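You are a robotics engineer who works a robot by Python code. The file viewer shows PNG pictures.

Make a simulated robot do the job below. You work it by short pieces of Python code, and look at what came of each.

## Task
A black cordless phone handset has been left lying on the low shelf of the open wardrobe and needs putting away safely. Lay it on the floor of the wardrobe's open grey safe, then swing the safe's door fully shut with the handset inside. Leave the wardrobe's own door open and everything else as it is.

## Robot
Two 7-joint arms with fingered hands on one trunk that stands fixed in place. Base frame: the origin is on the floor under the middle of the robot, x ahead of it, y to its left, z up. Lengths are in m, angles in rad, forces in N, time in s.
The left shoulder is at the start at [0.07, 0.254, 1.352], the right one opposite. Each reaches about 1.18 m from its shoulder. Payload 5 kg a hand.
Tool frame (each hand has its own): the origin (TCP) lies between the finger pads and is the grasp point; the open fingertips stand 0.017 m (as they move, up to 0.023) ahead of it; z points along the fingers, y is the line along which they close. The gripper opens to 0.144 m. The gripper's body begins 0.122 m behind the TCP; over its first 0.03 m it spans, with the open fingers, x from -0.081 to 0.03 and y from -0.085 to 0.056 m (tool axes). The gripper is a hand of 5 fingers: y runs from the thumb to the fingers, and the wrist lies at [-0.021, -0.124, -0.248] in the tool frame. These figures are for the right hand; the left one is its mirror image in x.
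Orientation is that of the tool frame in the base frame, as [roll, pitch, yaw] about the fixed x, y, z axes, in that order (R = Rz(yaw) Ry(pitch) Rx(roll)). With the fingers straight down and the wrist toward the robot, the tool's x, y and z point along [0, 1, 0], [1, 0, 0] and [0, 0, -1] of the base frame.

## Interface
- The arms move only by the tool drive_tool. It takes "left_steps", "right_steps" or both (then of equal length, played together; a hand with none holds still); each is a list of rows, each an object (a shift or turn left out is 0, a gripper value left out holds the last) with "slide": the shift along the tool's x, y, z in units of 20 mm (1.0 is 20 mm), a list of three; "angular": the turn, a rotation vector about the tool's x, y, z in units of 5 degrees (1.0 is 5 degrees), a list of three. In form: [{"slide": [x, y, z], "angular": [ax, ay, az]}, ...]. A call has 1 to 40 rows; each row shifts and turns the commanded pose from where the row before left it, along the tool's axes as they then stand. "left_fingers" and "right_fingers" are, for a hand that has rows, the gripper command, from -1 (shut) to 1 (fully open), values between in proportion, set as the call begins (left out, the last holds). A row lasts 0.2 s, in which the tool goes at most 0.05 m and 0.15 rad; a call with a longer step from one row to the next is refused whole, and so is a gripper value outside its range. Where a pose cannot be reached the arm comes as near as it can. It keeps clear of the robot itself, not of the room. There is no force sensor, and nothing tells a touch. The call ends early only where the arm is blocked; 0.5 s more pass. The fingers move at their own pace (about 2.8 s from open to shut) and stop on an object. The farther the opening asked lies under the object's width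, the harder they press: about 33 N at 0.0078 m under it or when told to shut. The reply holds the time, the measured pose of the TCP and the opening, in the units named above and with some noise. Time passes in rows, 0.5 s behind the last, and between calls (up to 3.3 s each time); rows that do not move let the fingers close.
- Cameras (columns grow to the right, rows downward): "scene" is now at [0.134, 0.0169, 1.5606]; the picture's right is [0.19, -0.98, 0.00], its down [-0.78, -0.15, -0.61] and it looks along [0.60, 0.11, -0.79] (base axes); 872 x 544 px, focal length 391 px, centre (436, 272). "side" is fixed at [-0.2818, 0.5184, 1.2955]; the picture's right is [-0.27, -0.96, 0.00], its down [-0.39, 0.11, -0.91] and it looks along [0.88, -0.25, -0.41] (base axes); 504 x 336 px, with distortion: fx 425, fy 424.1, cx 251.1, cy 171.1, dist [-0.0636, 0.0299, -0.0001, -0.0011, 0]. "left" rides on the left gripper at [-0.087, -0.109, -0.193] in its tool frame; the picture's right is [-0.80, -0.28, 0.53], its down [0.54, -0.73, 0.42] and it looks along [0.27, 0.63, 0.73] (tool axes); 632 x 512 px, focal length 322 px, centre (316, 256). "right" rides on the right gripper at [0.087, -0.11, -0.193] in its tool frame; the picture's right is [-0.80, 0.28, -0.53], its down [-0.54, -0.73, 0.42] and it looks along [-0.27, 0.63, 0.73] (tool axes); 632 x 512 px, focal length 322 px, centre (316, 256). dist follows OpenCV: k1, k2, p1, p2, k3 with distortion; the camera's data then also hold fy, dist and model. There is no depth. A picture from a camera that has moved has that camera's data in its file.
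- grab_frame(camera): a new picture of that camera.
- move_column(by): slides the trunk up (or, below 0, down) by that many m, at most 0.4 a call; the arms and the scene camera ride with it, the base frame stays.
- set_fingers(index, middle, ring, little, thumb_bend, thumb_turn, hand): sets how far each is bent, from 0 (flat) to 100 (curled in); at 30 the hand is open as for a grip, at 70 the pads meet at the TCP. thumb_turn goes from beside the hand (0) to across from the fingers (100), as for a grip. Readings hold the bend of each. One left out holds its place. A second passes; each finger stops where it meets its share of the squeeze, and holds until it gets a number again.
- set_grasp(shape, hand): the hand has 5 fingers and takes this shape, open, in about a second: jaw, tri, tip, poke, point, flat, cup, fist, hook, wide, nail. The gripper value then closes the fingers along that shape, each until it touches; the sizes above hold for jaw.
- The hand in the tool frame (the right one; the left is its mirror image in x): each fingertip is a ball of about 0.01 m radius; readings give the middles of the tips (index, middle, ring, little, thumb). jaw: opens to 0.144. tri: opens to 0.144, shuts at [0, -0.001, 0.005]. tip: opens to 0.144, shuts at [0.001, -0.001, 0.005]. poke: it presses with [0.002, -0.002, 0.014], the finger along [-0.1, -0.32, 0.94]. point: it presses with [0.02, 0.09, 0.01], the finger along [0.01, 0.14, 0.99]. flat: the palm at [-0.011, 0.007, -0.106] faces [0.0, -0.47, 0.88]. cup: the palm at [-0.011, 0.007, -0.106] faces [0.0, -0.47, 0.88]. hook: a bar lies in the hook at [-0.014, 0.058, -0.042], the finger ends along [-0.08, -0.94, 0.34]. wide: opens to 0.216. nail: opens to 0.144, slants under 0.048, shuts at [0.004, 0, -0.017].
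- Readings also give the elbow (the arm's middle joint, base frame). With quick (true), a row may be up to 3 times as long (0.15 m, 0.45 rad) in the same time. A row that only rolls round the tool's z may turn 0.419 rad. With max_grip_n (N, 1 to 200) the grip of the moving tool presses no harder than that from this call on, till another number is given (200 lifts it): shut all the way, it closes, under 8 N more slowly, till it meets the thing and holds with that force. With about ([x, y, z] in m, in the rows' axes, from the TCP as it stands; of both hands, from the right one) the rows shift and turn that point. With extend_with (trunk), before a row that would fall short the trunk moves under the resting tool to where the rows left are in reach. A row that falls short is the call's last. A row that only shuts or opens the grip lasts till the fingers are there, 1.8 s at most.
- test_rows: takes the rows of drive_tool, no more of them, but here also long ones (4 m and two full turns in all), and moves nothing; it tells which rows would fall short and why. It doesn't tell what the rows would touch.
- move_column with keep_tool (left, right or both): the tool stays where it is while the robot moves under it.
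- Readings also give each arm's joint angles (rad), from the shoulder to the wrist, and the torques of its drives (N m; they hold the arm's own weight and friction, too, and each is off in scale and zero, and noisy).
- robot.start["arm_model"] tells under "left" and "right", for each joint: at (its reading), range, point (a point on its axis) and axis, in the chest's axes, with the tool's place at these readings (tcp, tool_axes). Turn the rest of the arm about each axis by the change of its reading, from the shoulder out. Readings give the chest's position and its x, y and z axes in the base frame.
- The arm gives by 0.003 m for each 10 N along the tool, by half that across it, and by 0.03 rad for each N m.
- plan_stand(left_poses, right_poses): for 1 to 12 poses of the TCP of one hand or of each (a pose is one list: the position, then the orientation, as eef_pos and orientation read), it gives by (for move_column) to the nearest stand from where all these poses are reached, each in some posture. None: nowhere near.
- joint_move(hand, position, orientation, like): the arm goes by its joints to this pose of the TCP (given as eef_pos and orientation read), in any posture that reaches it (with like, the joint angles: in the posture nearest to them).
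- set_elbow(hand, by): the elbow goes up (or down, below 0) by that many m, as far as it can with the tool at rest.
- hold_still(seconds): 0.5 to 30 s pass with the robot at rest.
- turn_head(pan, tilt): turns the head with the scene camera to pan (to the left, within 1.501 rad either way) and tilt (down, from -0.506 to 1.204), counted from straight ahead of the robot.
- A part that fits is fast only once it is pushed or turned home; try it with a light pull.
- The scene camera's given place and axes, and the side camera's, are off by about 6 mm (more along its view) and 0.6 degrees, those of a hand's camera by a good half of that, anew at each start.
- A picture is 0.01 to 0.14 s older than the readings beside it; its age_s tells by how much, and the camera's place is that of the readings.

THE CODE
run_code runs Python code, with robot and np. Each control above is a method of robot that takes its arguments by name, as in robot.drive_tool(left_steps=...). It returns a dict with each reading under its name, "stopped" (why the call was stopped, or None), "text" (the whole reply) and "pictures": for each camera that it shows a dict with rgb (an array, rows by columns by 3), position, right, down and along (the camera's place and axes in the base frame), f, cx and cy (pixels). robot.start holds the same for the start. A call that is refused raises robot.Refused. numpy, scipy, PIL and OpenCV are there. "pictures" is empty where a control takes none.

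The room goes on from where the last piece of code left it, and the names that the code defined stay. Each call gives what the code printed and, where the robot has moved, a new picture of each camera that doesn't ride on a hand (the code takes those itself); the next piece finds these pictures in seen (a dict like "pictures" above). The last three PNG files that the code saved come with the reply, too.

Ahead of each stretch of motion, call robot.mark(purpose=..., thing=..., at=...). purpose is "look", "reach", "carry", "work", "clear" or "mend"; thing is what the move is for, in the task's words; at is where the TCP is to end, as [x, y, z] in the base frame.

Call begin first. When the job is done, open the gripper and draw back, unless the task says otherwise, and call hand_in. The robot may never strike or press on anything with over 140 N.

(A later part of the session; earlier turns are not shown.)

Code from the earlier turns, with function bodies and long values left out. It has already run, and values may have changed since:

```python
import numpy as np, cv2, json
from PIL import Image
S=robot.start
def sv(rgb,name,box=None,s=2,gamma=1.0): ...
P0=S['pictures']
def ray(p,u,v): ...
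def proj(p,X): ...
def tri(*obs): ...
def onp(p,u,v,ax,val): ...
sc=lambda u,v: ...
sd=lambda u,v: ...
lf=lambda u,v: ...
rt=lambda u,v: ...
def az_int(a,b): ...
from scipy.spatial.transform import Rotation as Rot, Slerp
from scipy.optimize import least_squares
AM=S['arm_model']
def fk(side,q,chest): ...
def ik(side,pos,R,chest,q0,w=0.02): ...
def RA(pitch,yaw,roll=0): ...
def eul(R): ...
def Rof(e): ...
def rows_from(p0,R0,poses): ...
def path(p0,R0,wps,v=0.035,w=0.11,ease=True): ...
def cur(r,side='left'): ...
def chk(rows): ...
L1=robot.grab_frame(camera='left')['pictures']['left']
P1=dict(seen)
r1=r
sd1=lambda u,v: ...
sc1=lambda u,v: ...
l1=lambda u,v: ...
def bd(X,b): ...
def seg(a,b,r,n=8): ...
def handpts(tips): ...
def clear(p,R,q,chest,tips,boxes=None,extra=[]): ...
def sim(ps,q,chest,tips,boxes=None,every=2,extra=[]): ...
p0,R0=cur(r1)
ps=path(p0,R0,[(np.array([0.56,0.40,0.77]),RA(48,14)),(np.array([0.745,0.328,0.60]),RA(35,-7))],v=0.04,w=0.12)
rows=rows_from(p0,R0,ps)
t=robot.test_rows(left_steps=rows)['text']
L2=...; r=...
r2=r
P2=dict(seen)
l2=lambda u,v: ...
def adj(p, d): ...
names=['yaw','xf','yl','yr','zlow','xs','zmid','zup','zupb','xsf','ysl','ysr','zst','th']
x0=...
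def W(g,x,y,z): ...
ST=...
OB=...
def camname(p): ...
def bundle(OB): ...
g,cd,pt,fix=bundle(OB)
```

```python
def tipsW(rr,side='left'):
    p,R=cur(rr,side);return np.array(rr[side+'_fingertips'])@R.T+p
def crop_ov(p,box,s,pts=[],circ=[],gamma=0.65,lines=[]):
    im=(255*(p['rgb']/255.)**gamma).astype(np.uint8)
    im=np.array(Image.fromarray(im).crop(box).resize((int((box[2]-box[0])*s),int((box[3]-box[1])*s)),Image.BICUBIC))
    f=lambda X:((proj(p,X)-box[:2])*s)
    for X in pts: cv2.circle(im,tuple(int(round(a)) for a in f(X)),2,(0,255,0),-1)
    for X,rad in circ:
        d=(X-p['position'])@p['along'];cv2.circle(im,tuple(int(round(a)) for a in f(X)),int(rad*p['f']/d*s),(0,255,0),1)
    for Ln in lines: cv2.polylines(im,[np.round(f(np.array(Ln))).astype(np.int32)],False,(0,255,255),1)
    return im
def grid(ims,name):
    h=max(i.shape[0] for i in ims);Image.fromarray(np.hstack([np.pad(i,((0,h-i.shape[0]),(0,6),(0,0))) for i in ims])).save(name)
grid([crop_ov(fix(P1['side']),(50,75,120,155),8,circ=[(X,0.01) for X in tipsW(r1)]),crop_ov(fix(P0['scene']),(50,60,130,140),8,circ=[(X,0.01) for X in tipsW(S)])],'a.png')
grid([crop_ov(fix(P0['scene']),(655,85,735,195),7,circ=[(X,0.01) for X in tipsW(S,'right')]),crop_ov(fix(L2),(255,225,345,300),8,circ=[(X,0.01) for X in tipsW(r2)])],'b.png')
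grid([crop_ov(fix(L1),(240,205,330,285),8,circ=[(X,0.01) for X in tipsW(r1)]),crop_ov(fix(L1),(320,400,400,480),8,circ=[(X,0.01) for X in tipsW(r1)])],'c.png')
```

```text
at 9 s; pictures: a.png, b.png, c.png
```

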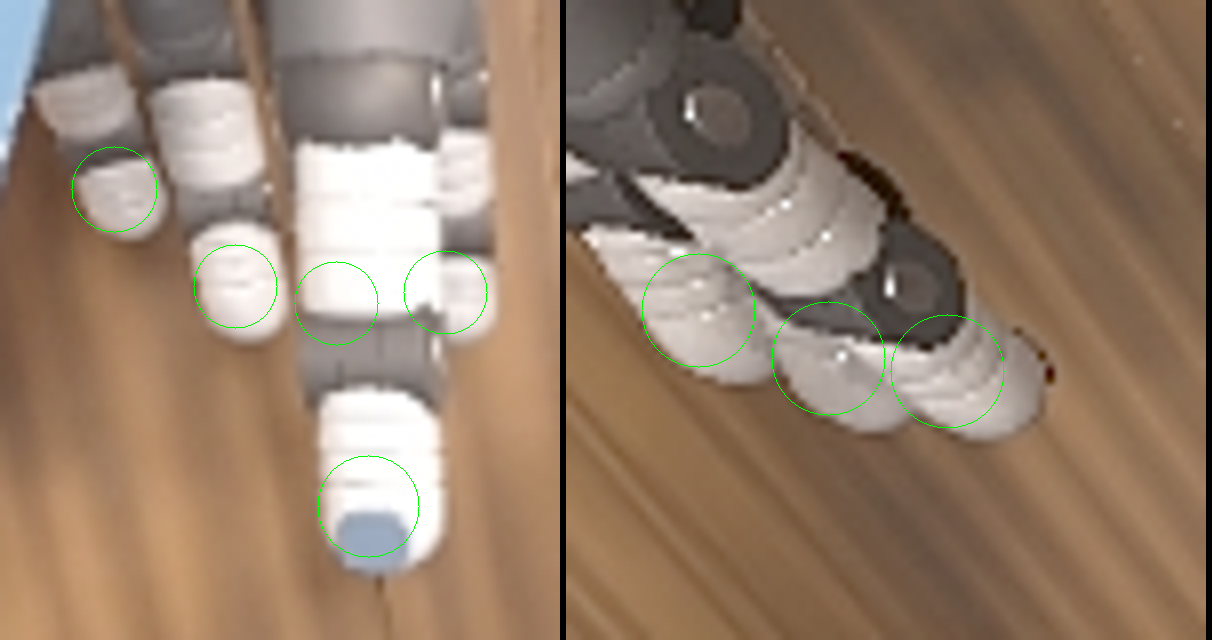

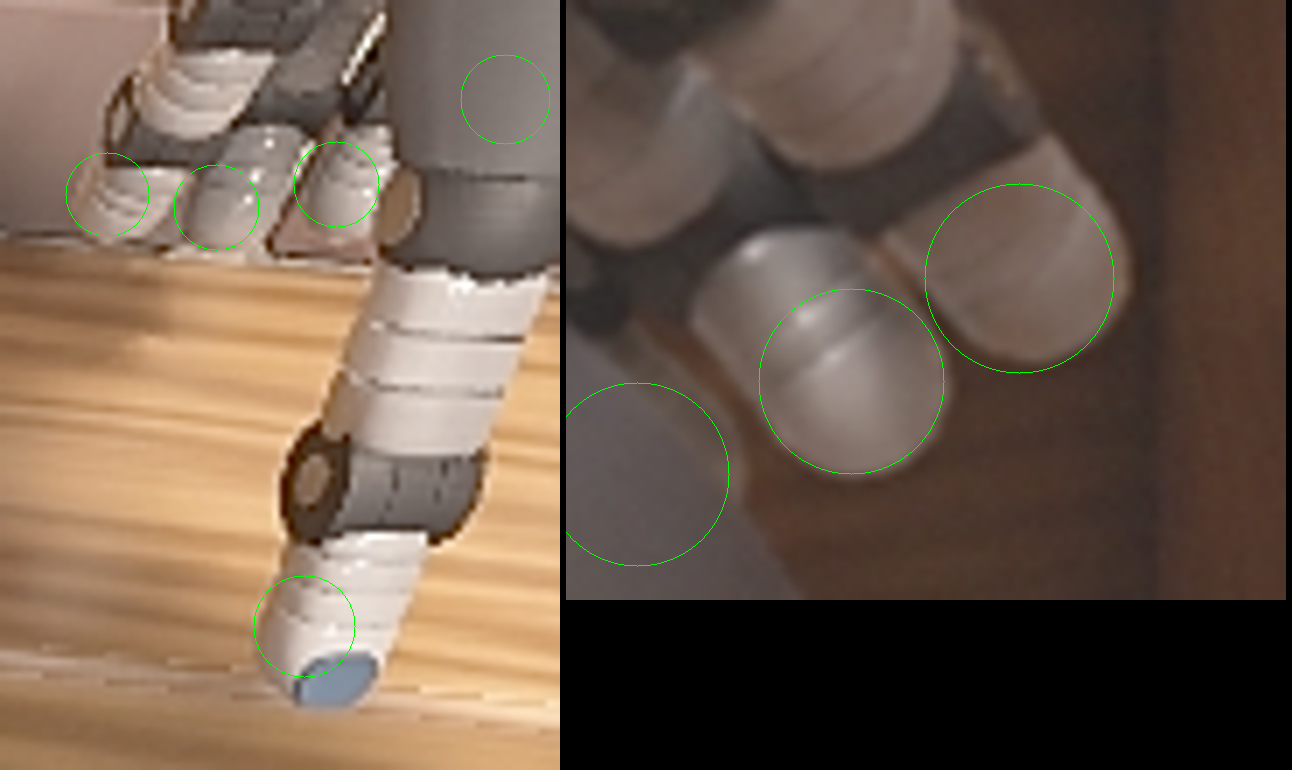

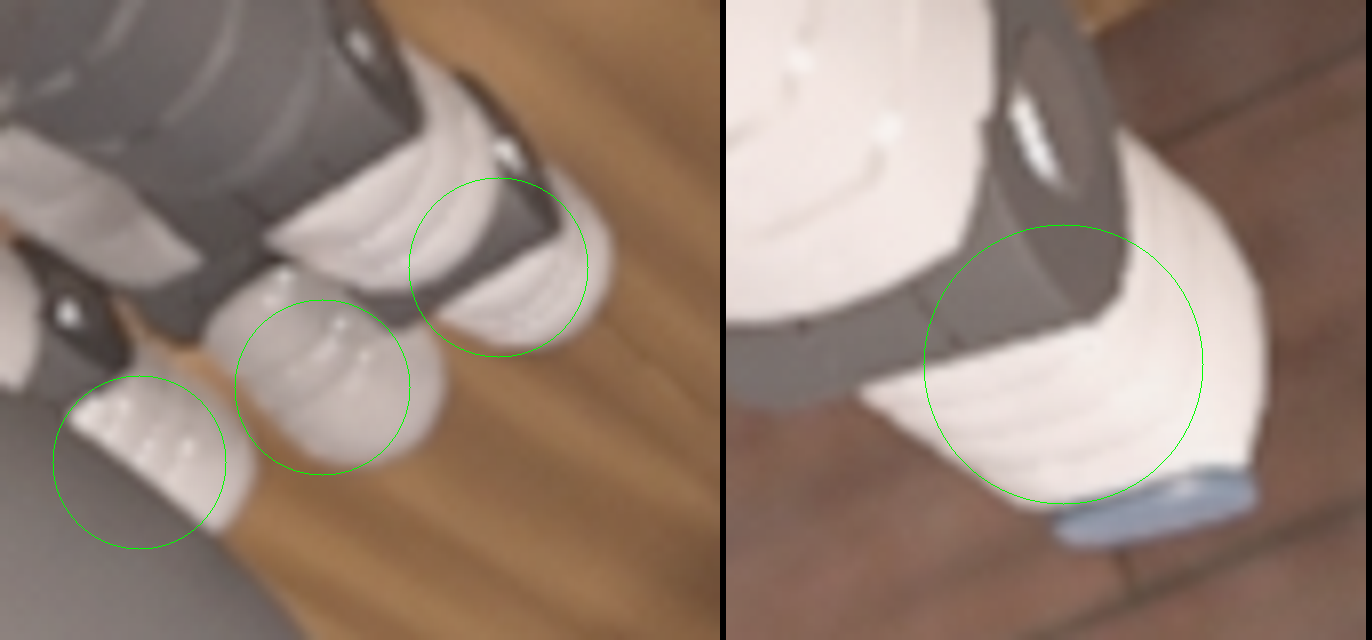

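```python
def addknown(name,X,p,off):
    uv=proj(fix(p),X)+off; ST[name]=(lambda g,X=X:X); OB[name]=[(p,uv[0],uv[1])]
for i in (0,2,3): addknown(f'sd{i}',tipsW(r1)[i],P1['side'],(1.1,1.2))
for i in (1,): addknown(f'scl{i}',tipsW(S)[i],P0['scene'],(3,1))
for i in (1,): addknown(f'scr{i}',tipsW(S,'right')[i],P0['scene'],(0.6,0.4))
for i in (0,1): addknown(f'l2{i}',tipsW(r2)[i],L2,(1.4,-0.3))
for i in (1,): addknown(f'l1{i}',tipsW(r1)[i],L1,(3,-1))
g,cd,pt,fix=bundle(OB)
print({k:round(float(v),4) for k,v in g.items()});print(cd);print({k:v for k,v in pt.items() if k not in ST})
print('edge',[onp(fix(L2),u/2,v/2,0,g['xf']) for u,v in [(677,207),(850,376),(1005,523),(1260,762)]])
def hs_lines(c1,c2,z0,rc=0.025,hc=0.025,w=0.034,zb=0.026,zt=0.048,ext=0.015):
    Ls=[];a=np.linspace(0,2*np.pi,40)
    for c in (c1,c2):
        for z in (z0,z0+hc): Ls.append(np.c_[c[0]+rc*np.cos(a),c[1]+rc*np.sin(a),z+0*a])
    d=np.array(c2)-c1;Ln=np.linalg.norm(d);d/=Ln;n=np.array([-d[1],d[0]])
    for t in np.linspace(0,1,4):
        c=np.array(c1)+d*Ln*t
        ca,sa=np.sign(np.cos(a))*abs(np.cos(a))**0.7,np.sign(np.sin(a))*abs(np.sin(a))**0.7
        Ls.append(np.c_[c[0]+n[0]*w/2*ca,c[1]+n[1]*w/2*ca,z0+(zb+zt)/2+(zt-zb)/2*sa])
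    return Ls
z0=g['zlow']
c1=onp(fix(L1),430+58.5,150+72.5,2,z0+0.0125);c2=onp(fix(L1),430+31.8,150+31.5,2,z0+0.0125);print(c1,c2)
print(tri((fix(L1),488.5,222.5),(fix(L2),330+575/8,280+365/8)))
Ls=hs_lines(c1[:2],c2[:2],z0)
grid([crop_ov(fix(L2),(330,280,440,420),6,lines=Ls),crop_ov(fix(L1),(440,160,510,245),9,lines=Ls)],'a.png')
grid([crop_ov(fix(P0['side']),(195,215,240,275),14,lines=Ls),crop_ov(fix(P0['left']),(460,210,520,275),12,lines=Ls)],'b.png')
```

```text
rms 0.7383823540489601 max 3.0714000566852446
{'yaw': -0.0058, 'xf': 0.6697, 'yl': 0.5373, 'yr': 0.1151, 'zlow': 0.5114, 'xs': 0.6753, 'zmid': 0.9478, 'zup': 1.2993, 'zupb': 1.2835, 'xsf': 0.7663, 'ysl': 0.5173, 'ysr': 0.1382, 'zst': 1.1884, 'th': 0.0116}
{'scene': array([-0.002, -0.003,  0.003, -0.003,  0.001, -0.002]), 'side': array([ 0.004, -0.003,  0.002, -0.   , -0.004, -0.006]), 'left': array([-0.002,  0.004, -0.   , -0.001,  0.003, -0.001])}
{'knob': array([0.641, 0.327, 0.398]), 'knobb': array([0.665, 0.327, 0.396]), 'knob2': array([0.645, 0.328, 0.172]), 'card': array([0.949, 0.448, 0.533]), 'dti': array([0.369, 0.16 , 1.186]), 'dto': array([0.368, 0.142, 1.186]), 'dbi': array([0.367, 0.157, 0.955]), 'dbo': array([0.369, 0.142, 0.954])}
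edge [array([0.67 , 0.112, 0.51 ]), array([0.67 , 0.298, 0.514]), array([0.67 , 0.375, 0.514]), array([0.67 , 0.443, 0.514])]
[0.774 0.331 0.524] [0.92  0.31  0.524]
(array([0.771, 0.334, 0.532]), [np.float64(0.0017), np.float64(0.0017)])
at 9 s; pictures: a.png, b.png
```

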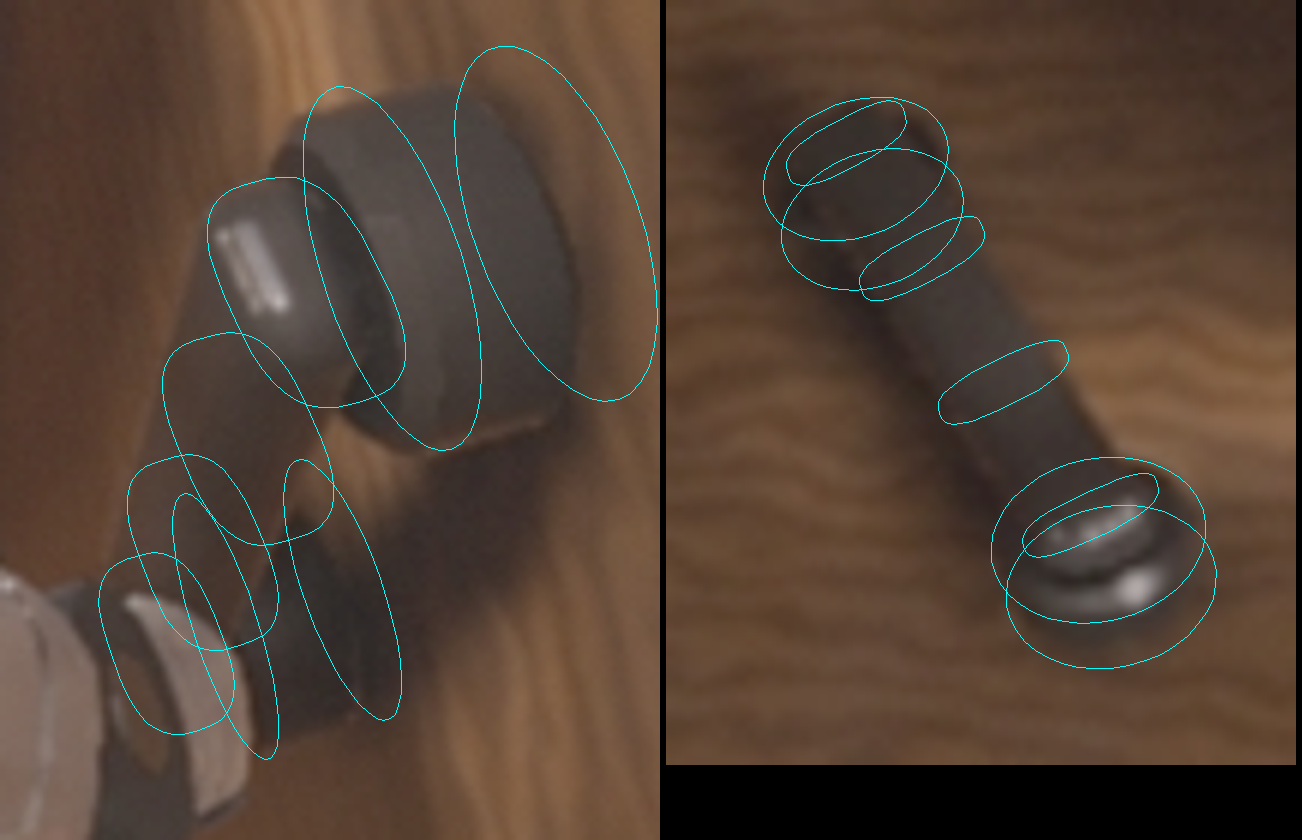

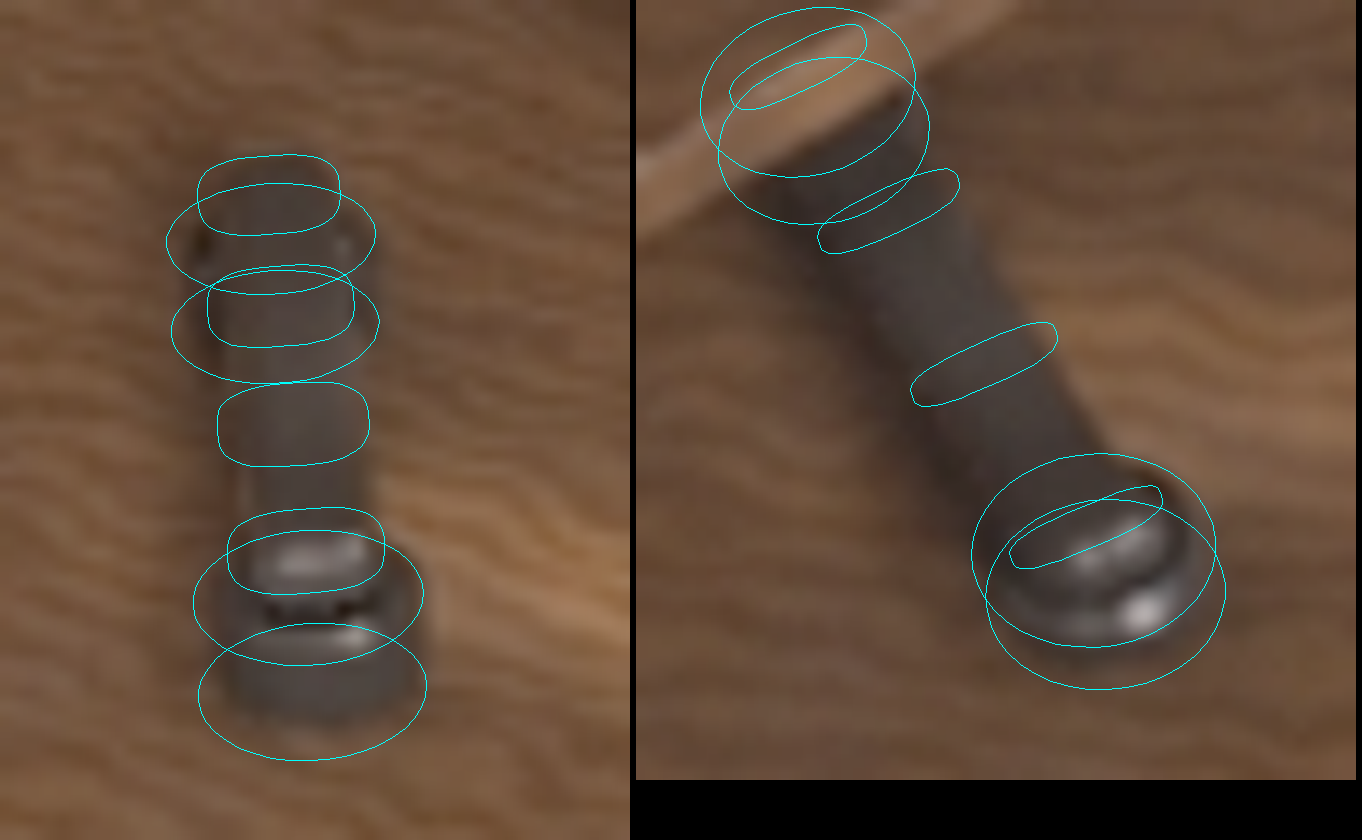

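```python
from scipy.spatial import ConvexHull
def hull_d(P2d,pts):
    E=ConvexHull(P2d).equations;return (np.array(pts)@E[:,:2].T+E[:,2]).max(1)
cv=lambda o,s,L:np.array(L,float)/s+o
SIL=[(fix(L2),1.0,cv((330,280),8,[(590,113),(500,130),(395,160),(655,135),(720,230),(770,370),(768,470),(745,545),(720,568),(640,592),(560,608),(500,588)]),cv((330,280),8,[(400,685),(450,765),(478,850),(484,930),(470,965),(400,985),(345,1000)]),cv((330,280),8,[(270,300),(225,440),(180,610),(140,760),(480,470),(445,545),(390,690),(315,840)])),
(fix(L1),1.0,cv((430,150),10,[(690,690),(675,650),(630,617),(685,740),(650,785),(590,812),(540,805),(495,770),(478,730)]),cv((430,150),10,[(228,310),(240,270),(235,350),(385,240),(410,285)]),cv((430,150),10,[(420,330),(480,430),(540,520),(590,595),(290,370),(350,470),(420,580),(480,675)])),
(fix(P0['side']),0.7,cv((190,215),16,[(328,690),(335,770),(380,815),(450,830),(520,815),(565,760),(568,690),(545,630)]),cv((190,215),16,[(292,290),(298,350),(512,290),(515,360)]),cv((190,215),16,[(345,300),(360,450),(372,600),(470,270),(490,420),(503,580)]))]
def hres(x):
    Ls=hs_lines(x[0:2],x[2:4],*x[4:10]);R=[]
    for c,w,a,b,h in SIL:
        R+=list(w*hull_d(proj(c,np.vstack(Ls[0:2])),a))+list(w*hull_d(proj(c,np.vstack(Ls[2:4])),b))+list(w*hull_d(proj(c,np.vstack(Ls[4:])),h))
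    return np.r_[R,(x[4]-0.513)/0.004]
s=least_squares(hres,[0.774,0.331,0.92,0.31,0.514,0.0225,0.023,0.032,0.026,0.046],x_scale=0.003,loss='soft_l1')
HX=s.x;print(HX.round(4),np.sqrt(np.mean(s.fun**2)))
d=HX[2:4]-HX[0:2];print('centre',(HX[0:2]+HX[2:4])/2,'yaw',np.degrees(np.arctan2(d[1],d[0])),'len',np.linalg.norm(d)+2*HX[5])
Ls=hs_lines(HX[0:2],HX[2:4],*HX[4:10])
grid([crop_ov(fix(L2),(330,280,440,420),6,lines=Ls),crop_ov(fix(L1),(440,160,510,245),9,lines=Ls)],'a.png')
```

```text
[0.776 0.331 0.912 0.313 0.521 0.024 0.02  0.029 0.023 0.041] 0.7184779164536345
centre [0.844 0.322] yaw -7.821848336327178 len 0.18457535118581309
at 9 s; pictures: a.png
```

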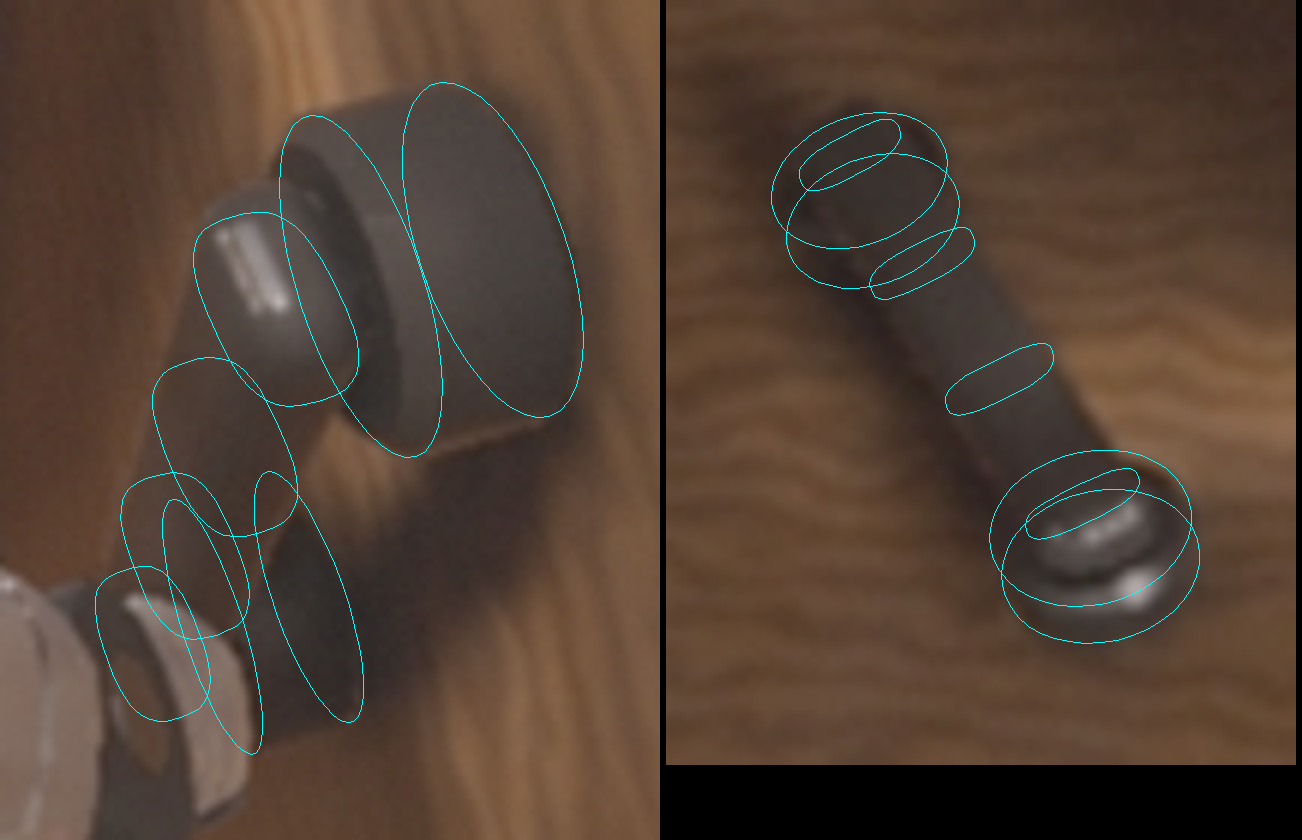

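```python
ch=np.array(r2['chest position']);q2=np.array(r2['left_joint angles'])
p,R=cur(r2);wr=p+R@[0.021,-0.124,-0.248];print('wrist',wr,fk('left',q2,ch)[2][5])
cs=fix(P2['side']);print(proj(cs,wr),[onp(cs,120+u/6,180+v/6,0,wr[0]) for u,v in [(170,385),(320,217),(190,425)]])
def axes(q,side='left'):
    m=AM[side];R=np.eye(3);out=[]
    for i in range(7):
        a=np.array(m['axis'][i]);a/=np.linalg.norm(a);out.append(R@a);R=R@Rot.from_rotvec(a*(q[i]-m['at'][i])).as_matrix()
    return np.array(out)
print('axis6',axes(q2)[5])
def cyl(c,a,rad,hl):
    u=np.cross(a,[0,0,1.]);u/=np.linalg.norm(u);v=np.cross(a,u);t=np.linspace(0,2*np.pi,30)[:,None]
    return [c+a*s*hl+rad*(np.cos(t)*u+np.sin(t)*v) for s in (-1,1)]
Ls=cyl(wr,axes(q2)[5],0.033,0.045)
grid([crop_ov(cs,(130,195,270,300),5,lines=Ls),crop_ov(fix(P2['scene']),(215,215,355,320),5,lines=Ls)],'a.png')
BOX={'lowshelf':([0.668,0.10,0.0],[1.25,0.54,0.517]),'leftwall':([0.648,0.537,0],[1.25,1.6,2.0]),'rightwall':([0.668,0.08,0],[1.25,0.115,2]),
'midshelf':([0.674,0.1,0.93],[1.25,0.54,0.948]),'upshelf':([0.674,0.1,1.282],[1.25,0.54,1.3]),
'safefloor':([0.766,0.138,0.948],[1.1,0.517,0.96]),'safetop':([0.766,0.138,1.176],[1.1,0.517,1.189]),'safeL':([0.766,0.505,0.948],[1.1,0.517,1.189]),'safeR':([0.766,0.138,0.948],[1.1,0.15,1.189]),'safeB':([1.03,0.138,0.948],[1.1,0.517,1.189]),
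'safedoor':([0.367,0.138,0.952],[0.766,0.16,1.187]),'wdoor1':([0.215,0.025,0.45],[0.45,0.075,2]),'wdoor2':([0.45,0.05,0.45],[0.67,0.105,2]),'card':([0.90,0.41,0.51],[0.995,0.485,0.535])}
G=np.array([0.843,0.322,0.553]);RG=RA(35,-6.5)
ps=path(p,R,[(np.array([0.805,0.326,0.572]),RG),(G,RG)],v=0.025)
q=sim(ps,q2,ch,r2['left_fingertips'],every=1)
w2=fk('left',q,ch)[2][5];print(w2,np.vstack(cyl(w2,axes(q)[5],0.033,0.045)).max(0))
```

```text
wrist [0.57  0.473 0.758] [0.567 0.474 0.758]
[171.226 238.661] [array([0.57 , 0.526, 0.752]), array([0.57 , 0.463, 0.816]), array([0.57 , 0.52 , 0.732])]
axis6 [-0.124 -0.628  0.768]
0 [0.753 0.328 0.595] [ 0.1   0.58 -0.13  1.59  1.47 -0.89 -2.23] 0.0 elb [0.14 0.5  0.76] [(0.045, 'leftwall', 'fore'), (0.056, 'lowshelf', 'finger'), (0.129, 'rightwall', 'palm')]
1 [0.767 0.328 0.589] [ 0.13  0.56 -0.14  1.54  1.47 -0.89 -2.25] 0.0 elb [0.16 0.5  0.76] [(0.036, 'leftwall', 'fore'), (0.05, 'lowshelf', 'finger'), (0.124, 'card', 'thumb')]
2 [0.786 0.327 0.581] [ 0.18  0.54 -0.15  1.48  1.48 -0.9  -2.28] 0.0 elb [0.18 0.49 0.76] [(0.025, 'leftwall', 'fore'), (0.042, 'lowshelf', 'finger'), (0.104, 'card', 'thumb')]
3 [0.804 0.326 0.572] [ 0.23  0.52 -0.16  1.41  1.48 -0.9  -2.32] 0.0 elb [0.2  0.48 0.76] [(0.019, 'leftwall', 'fore'), (0.034, 'lowshelf', 'finger'), (0.084, 'card', 'thumb')]
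4 [0.823 0.325 0.563] [ 0.27  0.49 -0.18  1.34  1.49 -0.91 -2.36] 0.0 elb [0.22 0.47 0.76] [(0.017, 'leftwall', 'fore'), (0.025, 'lowshelf', 'finger'), (0.065, 'card', 'thumb')]
5 [0.837 0.323 0.556] [ 0.31  0.47 -0.18  1.28  1.49 -0.91 -2.39] 0.0 elb [0.23 0.46 0.76] [(0.018, 'lowshelf', 'finger'), (0.019, 'leftwall', 'fore'), (0.052, 'card', 'thumb')]
6 [0.843 0.322 0.553] [ 0.32  0.47 -0.19  1.25  1.49 -0.91 -2.4 ] 0.0 elb [0.24 0.46 0.76] [(0.014, 'lowshelf', 'finger'), (0.02, 'leftwall', 'fore'), (0.046, 'card', 'thumb')]
[0.667 0.467 0.713] [0.701 0.519 0.769]
at 9 s; pictures: a.png
```

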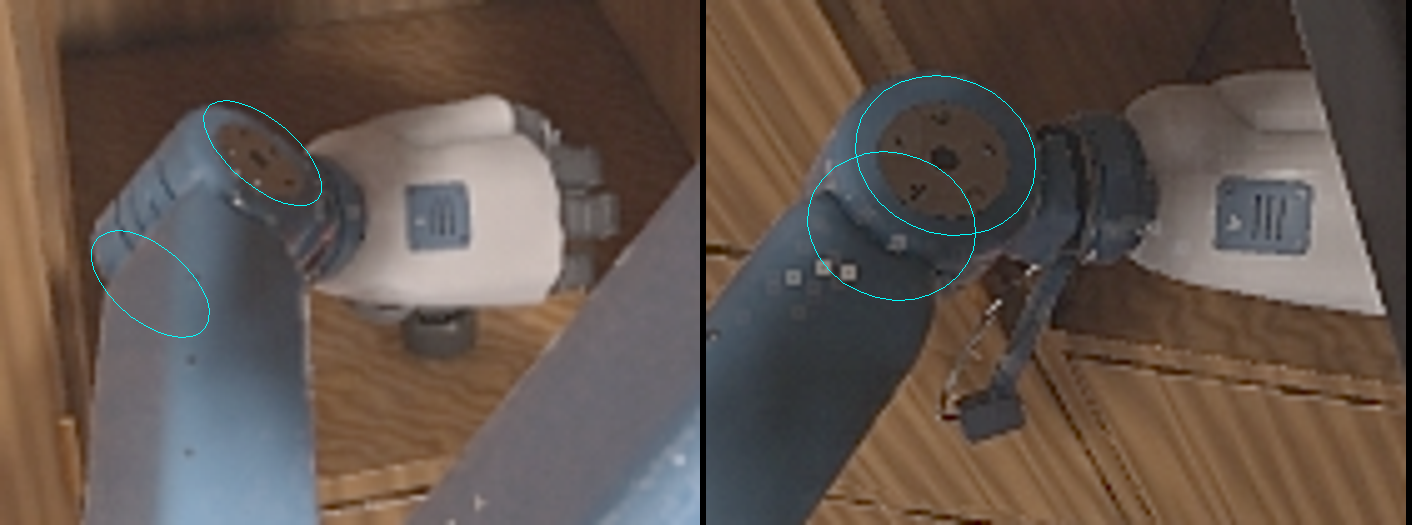

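```python
robot.mark(purpose='reach',thing='black cordless phone handset',at=[0.843,0.322,0.553])
RG=RA(35,-5)
ps=path(p,R,[(np.array([0.805,0.325,0.573]),RG),(G,RG)],v=0.025)
rows=rows_from(p,R,ps);print(chk(rows))
def brief(r):
    print(r['stopped'],'pos',np.array(r['left_eef_pos']).round(4),'ori',r['left_orientation'],'w',r['left_width'],'bend',r['left_bend'])
    print('q',r['left_joint angles'],'tq',r['left_joint torques'],'elb',r['left_elbow'],'chest',r['chest position'],'R',r['right_eef_pos'])
    print('tips',tipsW(r).round(4).tolist())
r=robot.drive_tool(left_steps=rows,left_fingers=-0.05);brief(r);r3=r
L3=robot.grab_frame(camera='left')['pictures']['left']
Ls=hs_lines(HX[0:2],HX[2:4],*HX[4:10])
sv(L3['rgb'],'a.png',None,2,0.6)
grid([crop_ov(fix(L3),(250,150,450,440),4,lines=Ls,circ=[(X,0.01) for X in tipsW(r3)],gamma=0.55)],'b.png')
```

```text
(7, np.float64(0.0206), np.float64(0.01))
None pos [0.843 0.323 0.553] ori [3.139, -0.959, -0.089] w 0.0675 bend [51.0, 51.0, 51.0, 51.0, 52.0, 100.0]
q [0.305, 0.468, -0.185, 1.276, 1.48, -0.887, -2.377] tq [31.5, 15.64, 11.19, 16.17, 2.08, 0.68, 0.33] elb [0.2324, 0.4574, 0.762] chest [0.006, -0.0001, 1.1557] R [0.7065, -0.2535, 1.2194]
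tips [[0.8398, 0.2804, 0.5431], [0.8528, 0.278, 0.5619], [0.8605, 0.2768, 0.5842], [0.8589, 0.2738, 0.6116], [0.8513, 0.3681, 0.55]]
at 10 s; pictures: scene, side, a.png, b.png
```

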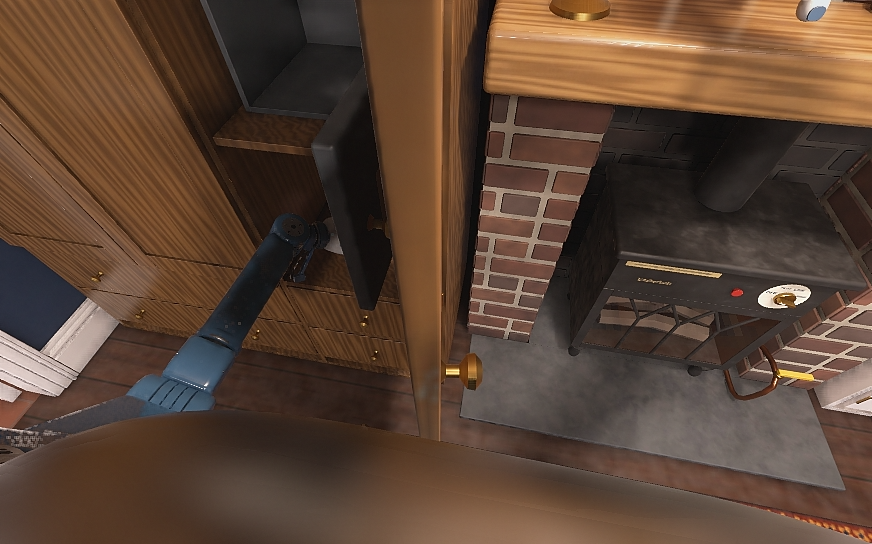

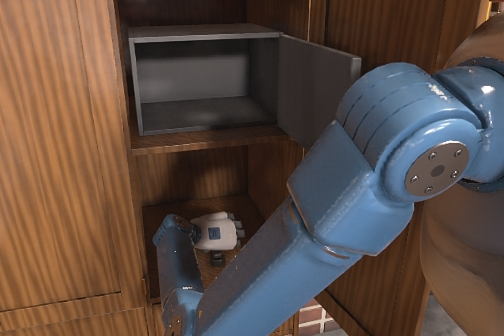

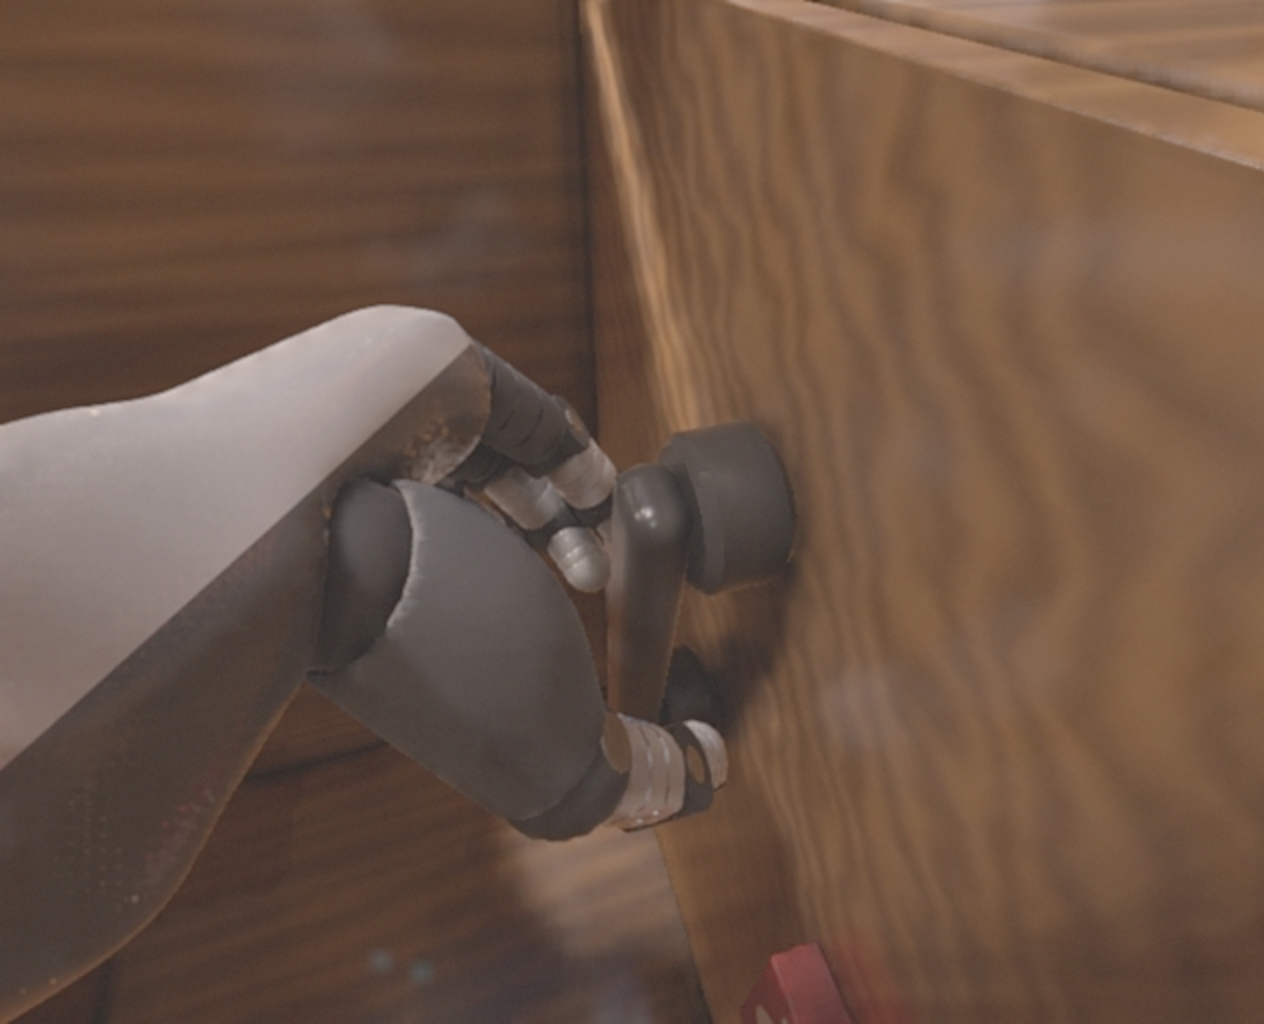

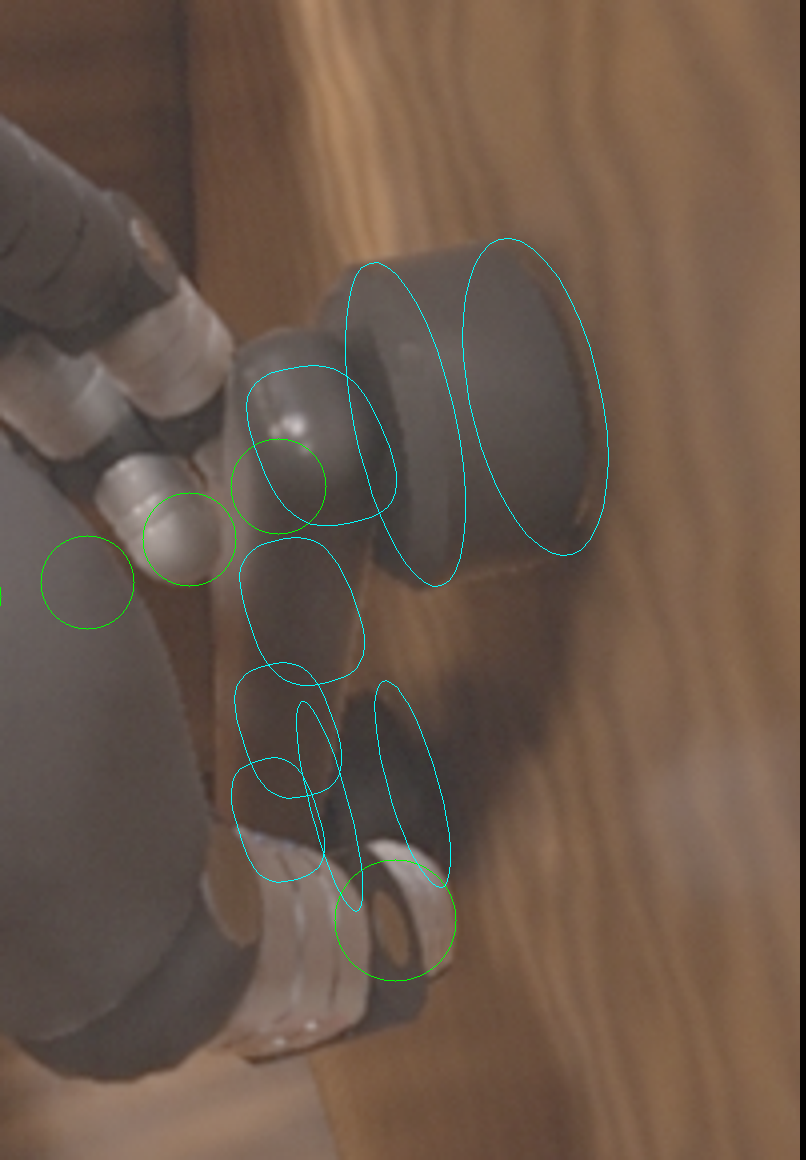

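```python
p,R=cur(r3)
rows=rows_from(p,R,[(p+[0,0,0.002],R)])+[{'slide':[0,0,0]}]*3
r=robot.drive_tool(left_steps=rows,left_fingers=-1,max_grip_n=22);brief(r);r4=r
L4=robot.grab_frame(camera='left')['pictures']['left']
grid([crop_ov(fix(L4),(250,150,450,440),4,lines=Ls,circ=[(X,0.01) for X in tipsW(r4)],gamma=0.55)],'b.png')
```

```text
None pos [0.842 0.322 0.554] ori [3.139, -0.959, -0.089] w 0.0226 bend [63.0, 63.0, 66.0, 66.0, 64.0, 100.0]
q [0.302, 0.469, -0.185, 1.285, 1.477, -0.885, -2.368] tq [31.84, 14.82, 10.43, 15.34, 2.19, 0.52, 0.26] elb [0.2268, 0.4581, 0.7624] chest [0.0059, -0.0001, 1.1557] R [0.7066, -0.2534, 1.2193]
tips [[0.8393, 0.3006, 0.5444], [0.8536, 0.2983, 0.5632], [0.8618, 0.3022, 0.5873], [0.8592, 0.3011, 0.6138], [0.8478, 0.3444, 0.5515]]
at 12 s; pictures: scene, side, b.png
```

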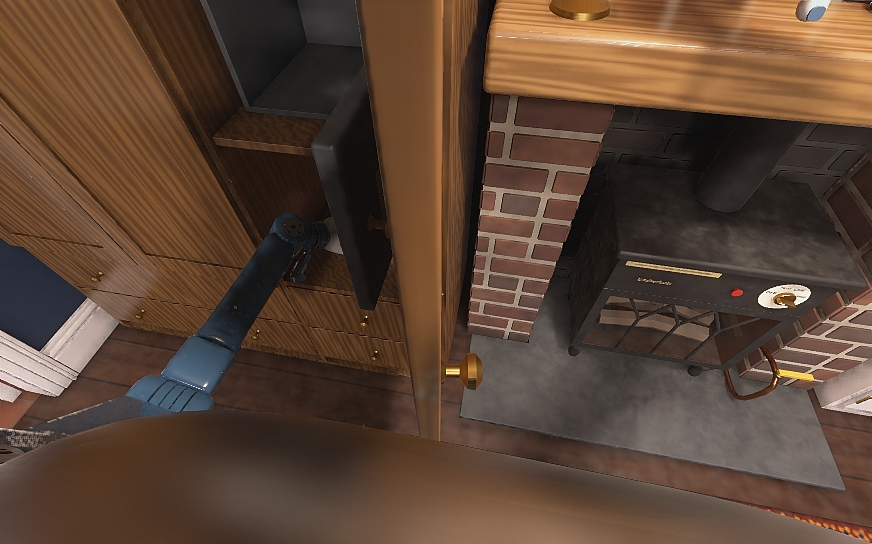

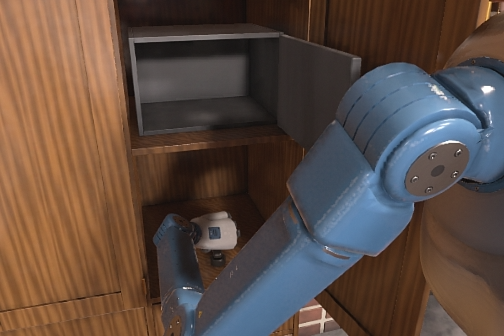

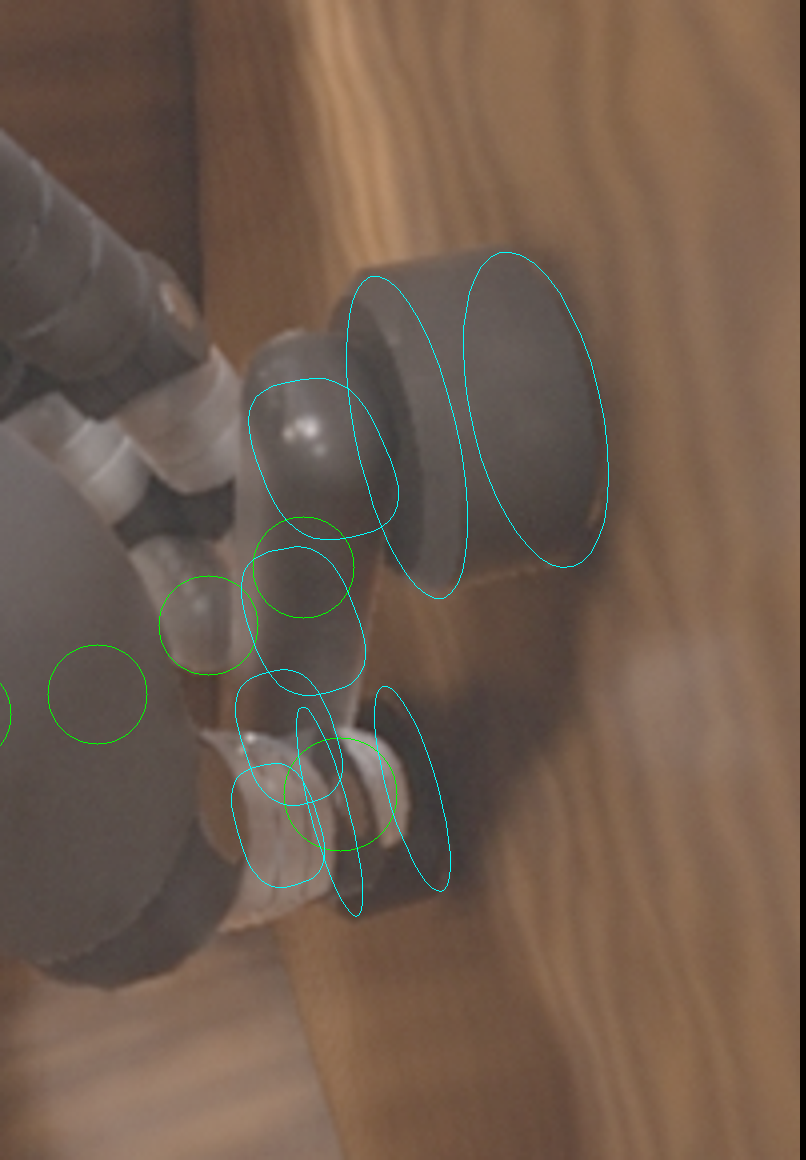

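```python
p,R=cur(r4)
PL=np.array([0.895,0.325,0.996])
robot.mark(purpose='carry',thing='black cordless phone handset',at=[float(a) for a in PL])
ps=path(p,R,[(p+[-0.005,0,0.022],R),(np.array([0.785,0.326,0.60]),RA(35,-3))],v=0.02)
rows=rows_from(p,R,ps);print(chk(rows))
r=robot.drive_tool(left_steps=rows);brief(r);r5=r
L5=robot.grab_frame(camera='left')['pictures']['left']
p4,R4=cur(r4)
LsT=[(Lx-p4)@R4 for Lx in Ls]
def held(rr):
    p,R=cur(rr);return [Lx@R.T+p for Lx in LsT]
grid([crop_ov(fix(L4),(250,180,450,410),3.5,lines=Ls,gamma=0.55),crop_ov(fix(L5),(250,180,450,410),3.5,lines=held(r5),gamma=0.55)],'b.png')
```

```text
(6, np.float64(0.0192), np.float64(0.013))
None pos [0.785 0.326 0.601] ori [3.132, -0.96, -0.047] w 0.0216 bend [63.0, 63.0, 67.0, 67.0, 64.0, 100.0]
q [0.152, 0.552, -0.148, 1.562, 1.408, -0.845, -2.162] tq [28.25, 16.25, 12.45, 15.71, 2.0, 1.46, 0.23] elb [0.1626, 0.4917, 0.7597] chest [0.0057, 0.0001, 1.1557] R [0.7068, -0.2533, 1.2193]
tips [[0.7842, 0.3022, 0.591], [0.7979, 0.3026, 0.6098], [0.8061, 0.3089, 0.6329], [0.805, 0.3063, 0.66], [0.7893, 0.3466, 0.5972]]
at 14 s; pictures: scene, side, b.png
```

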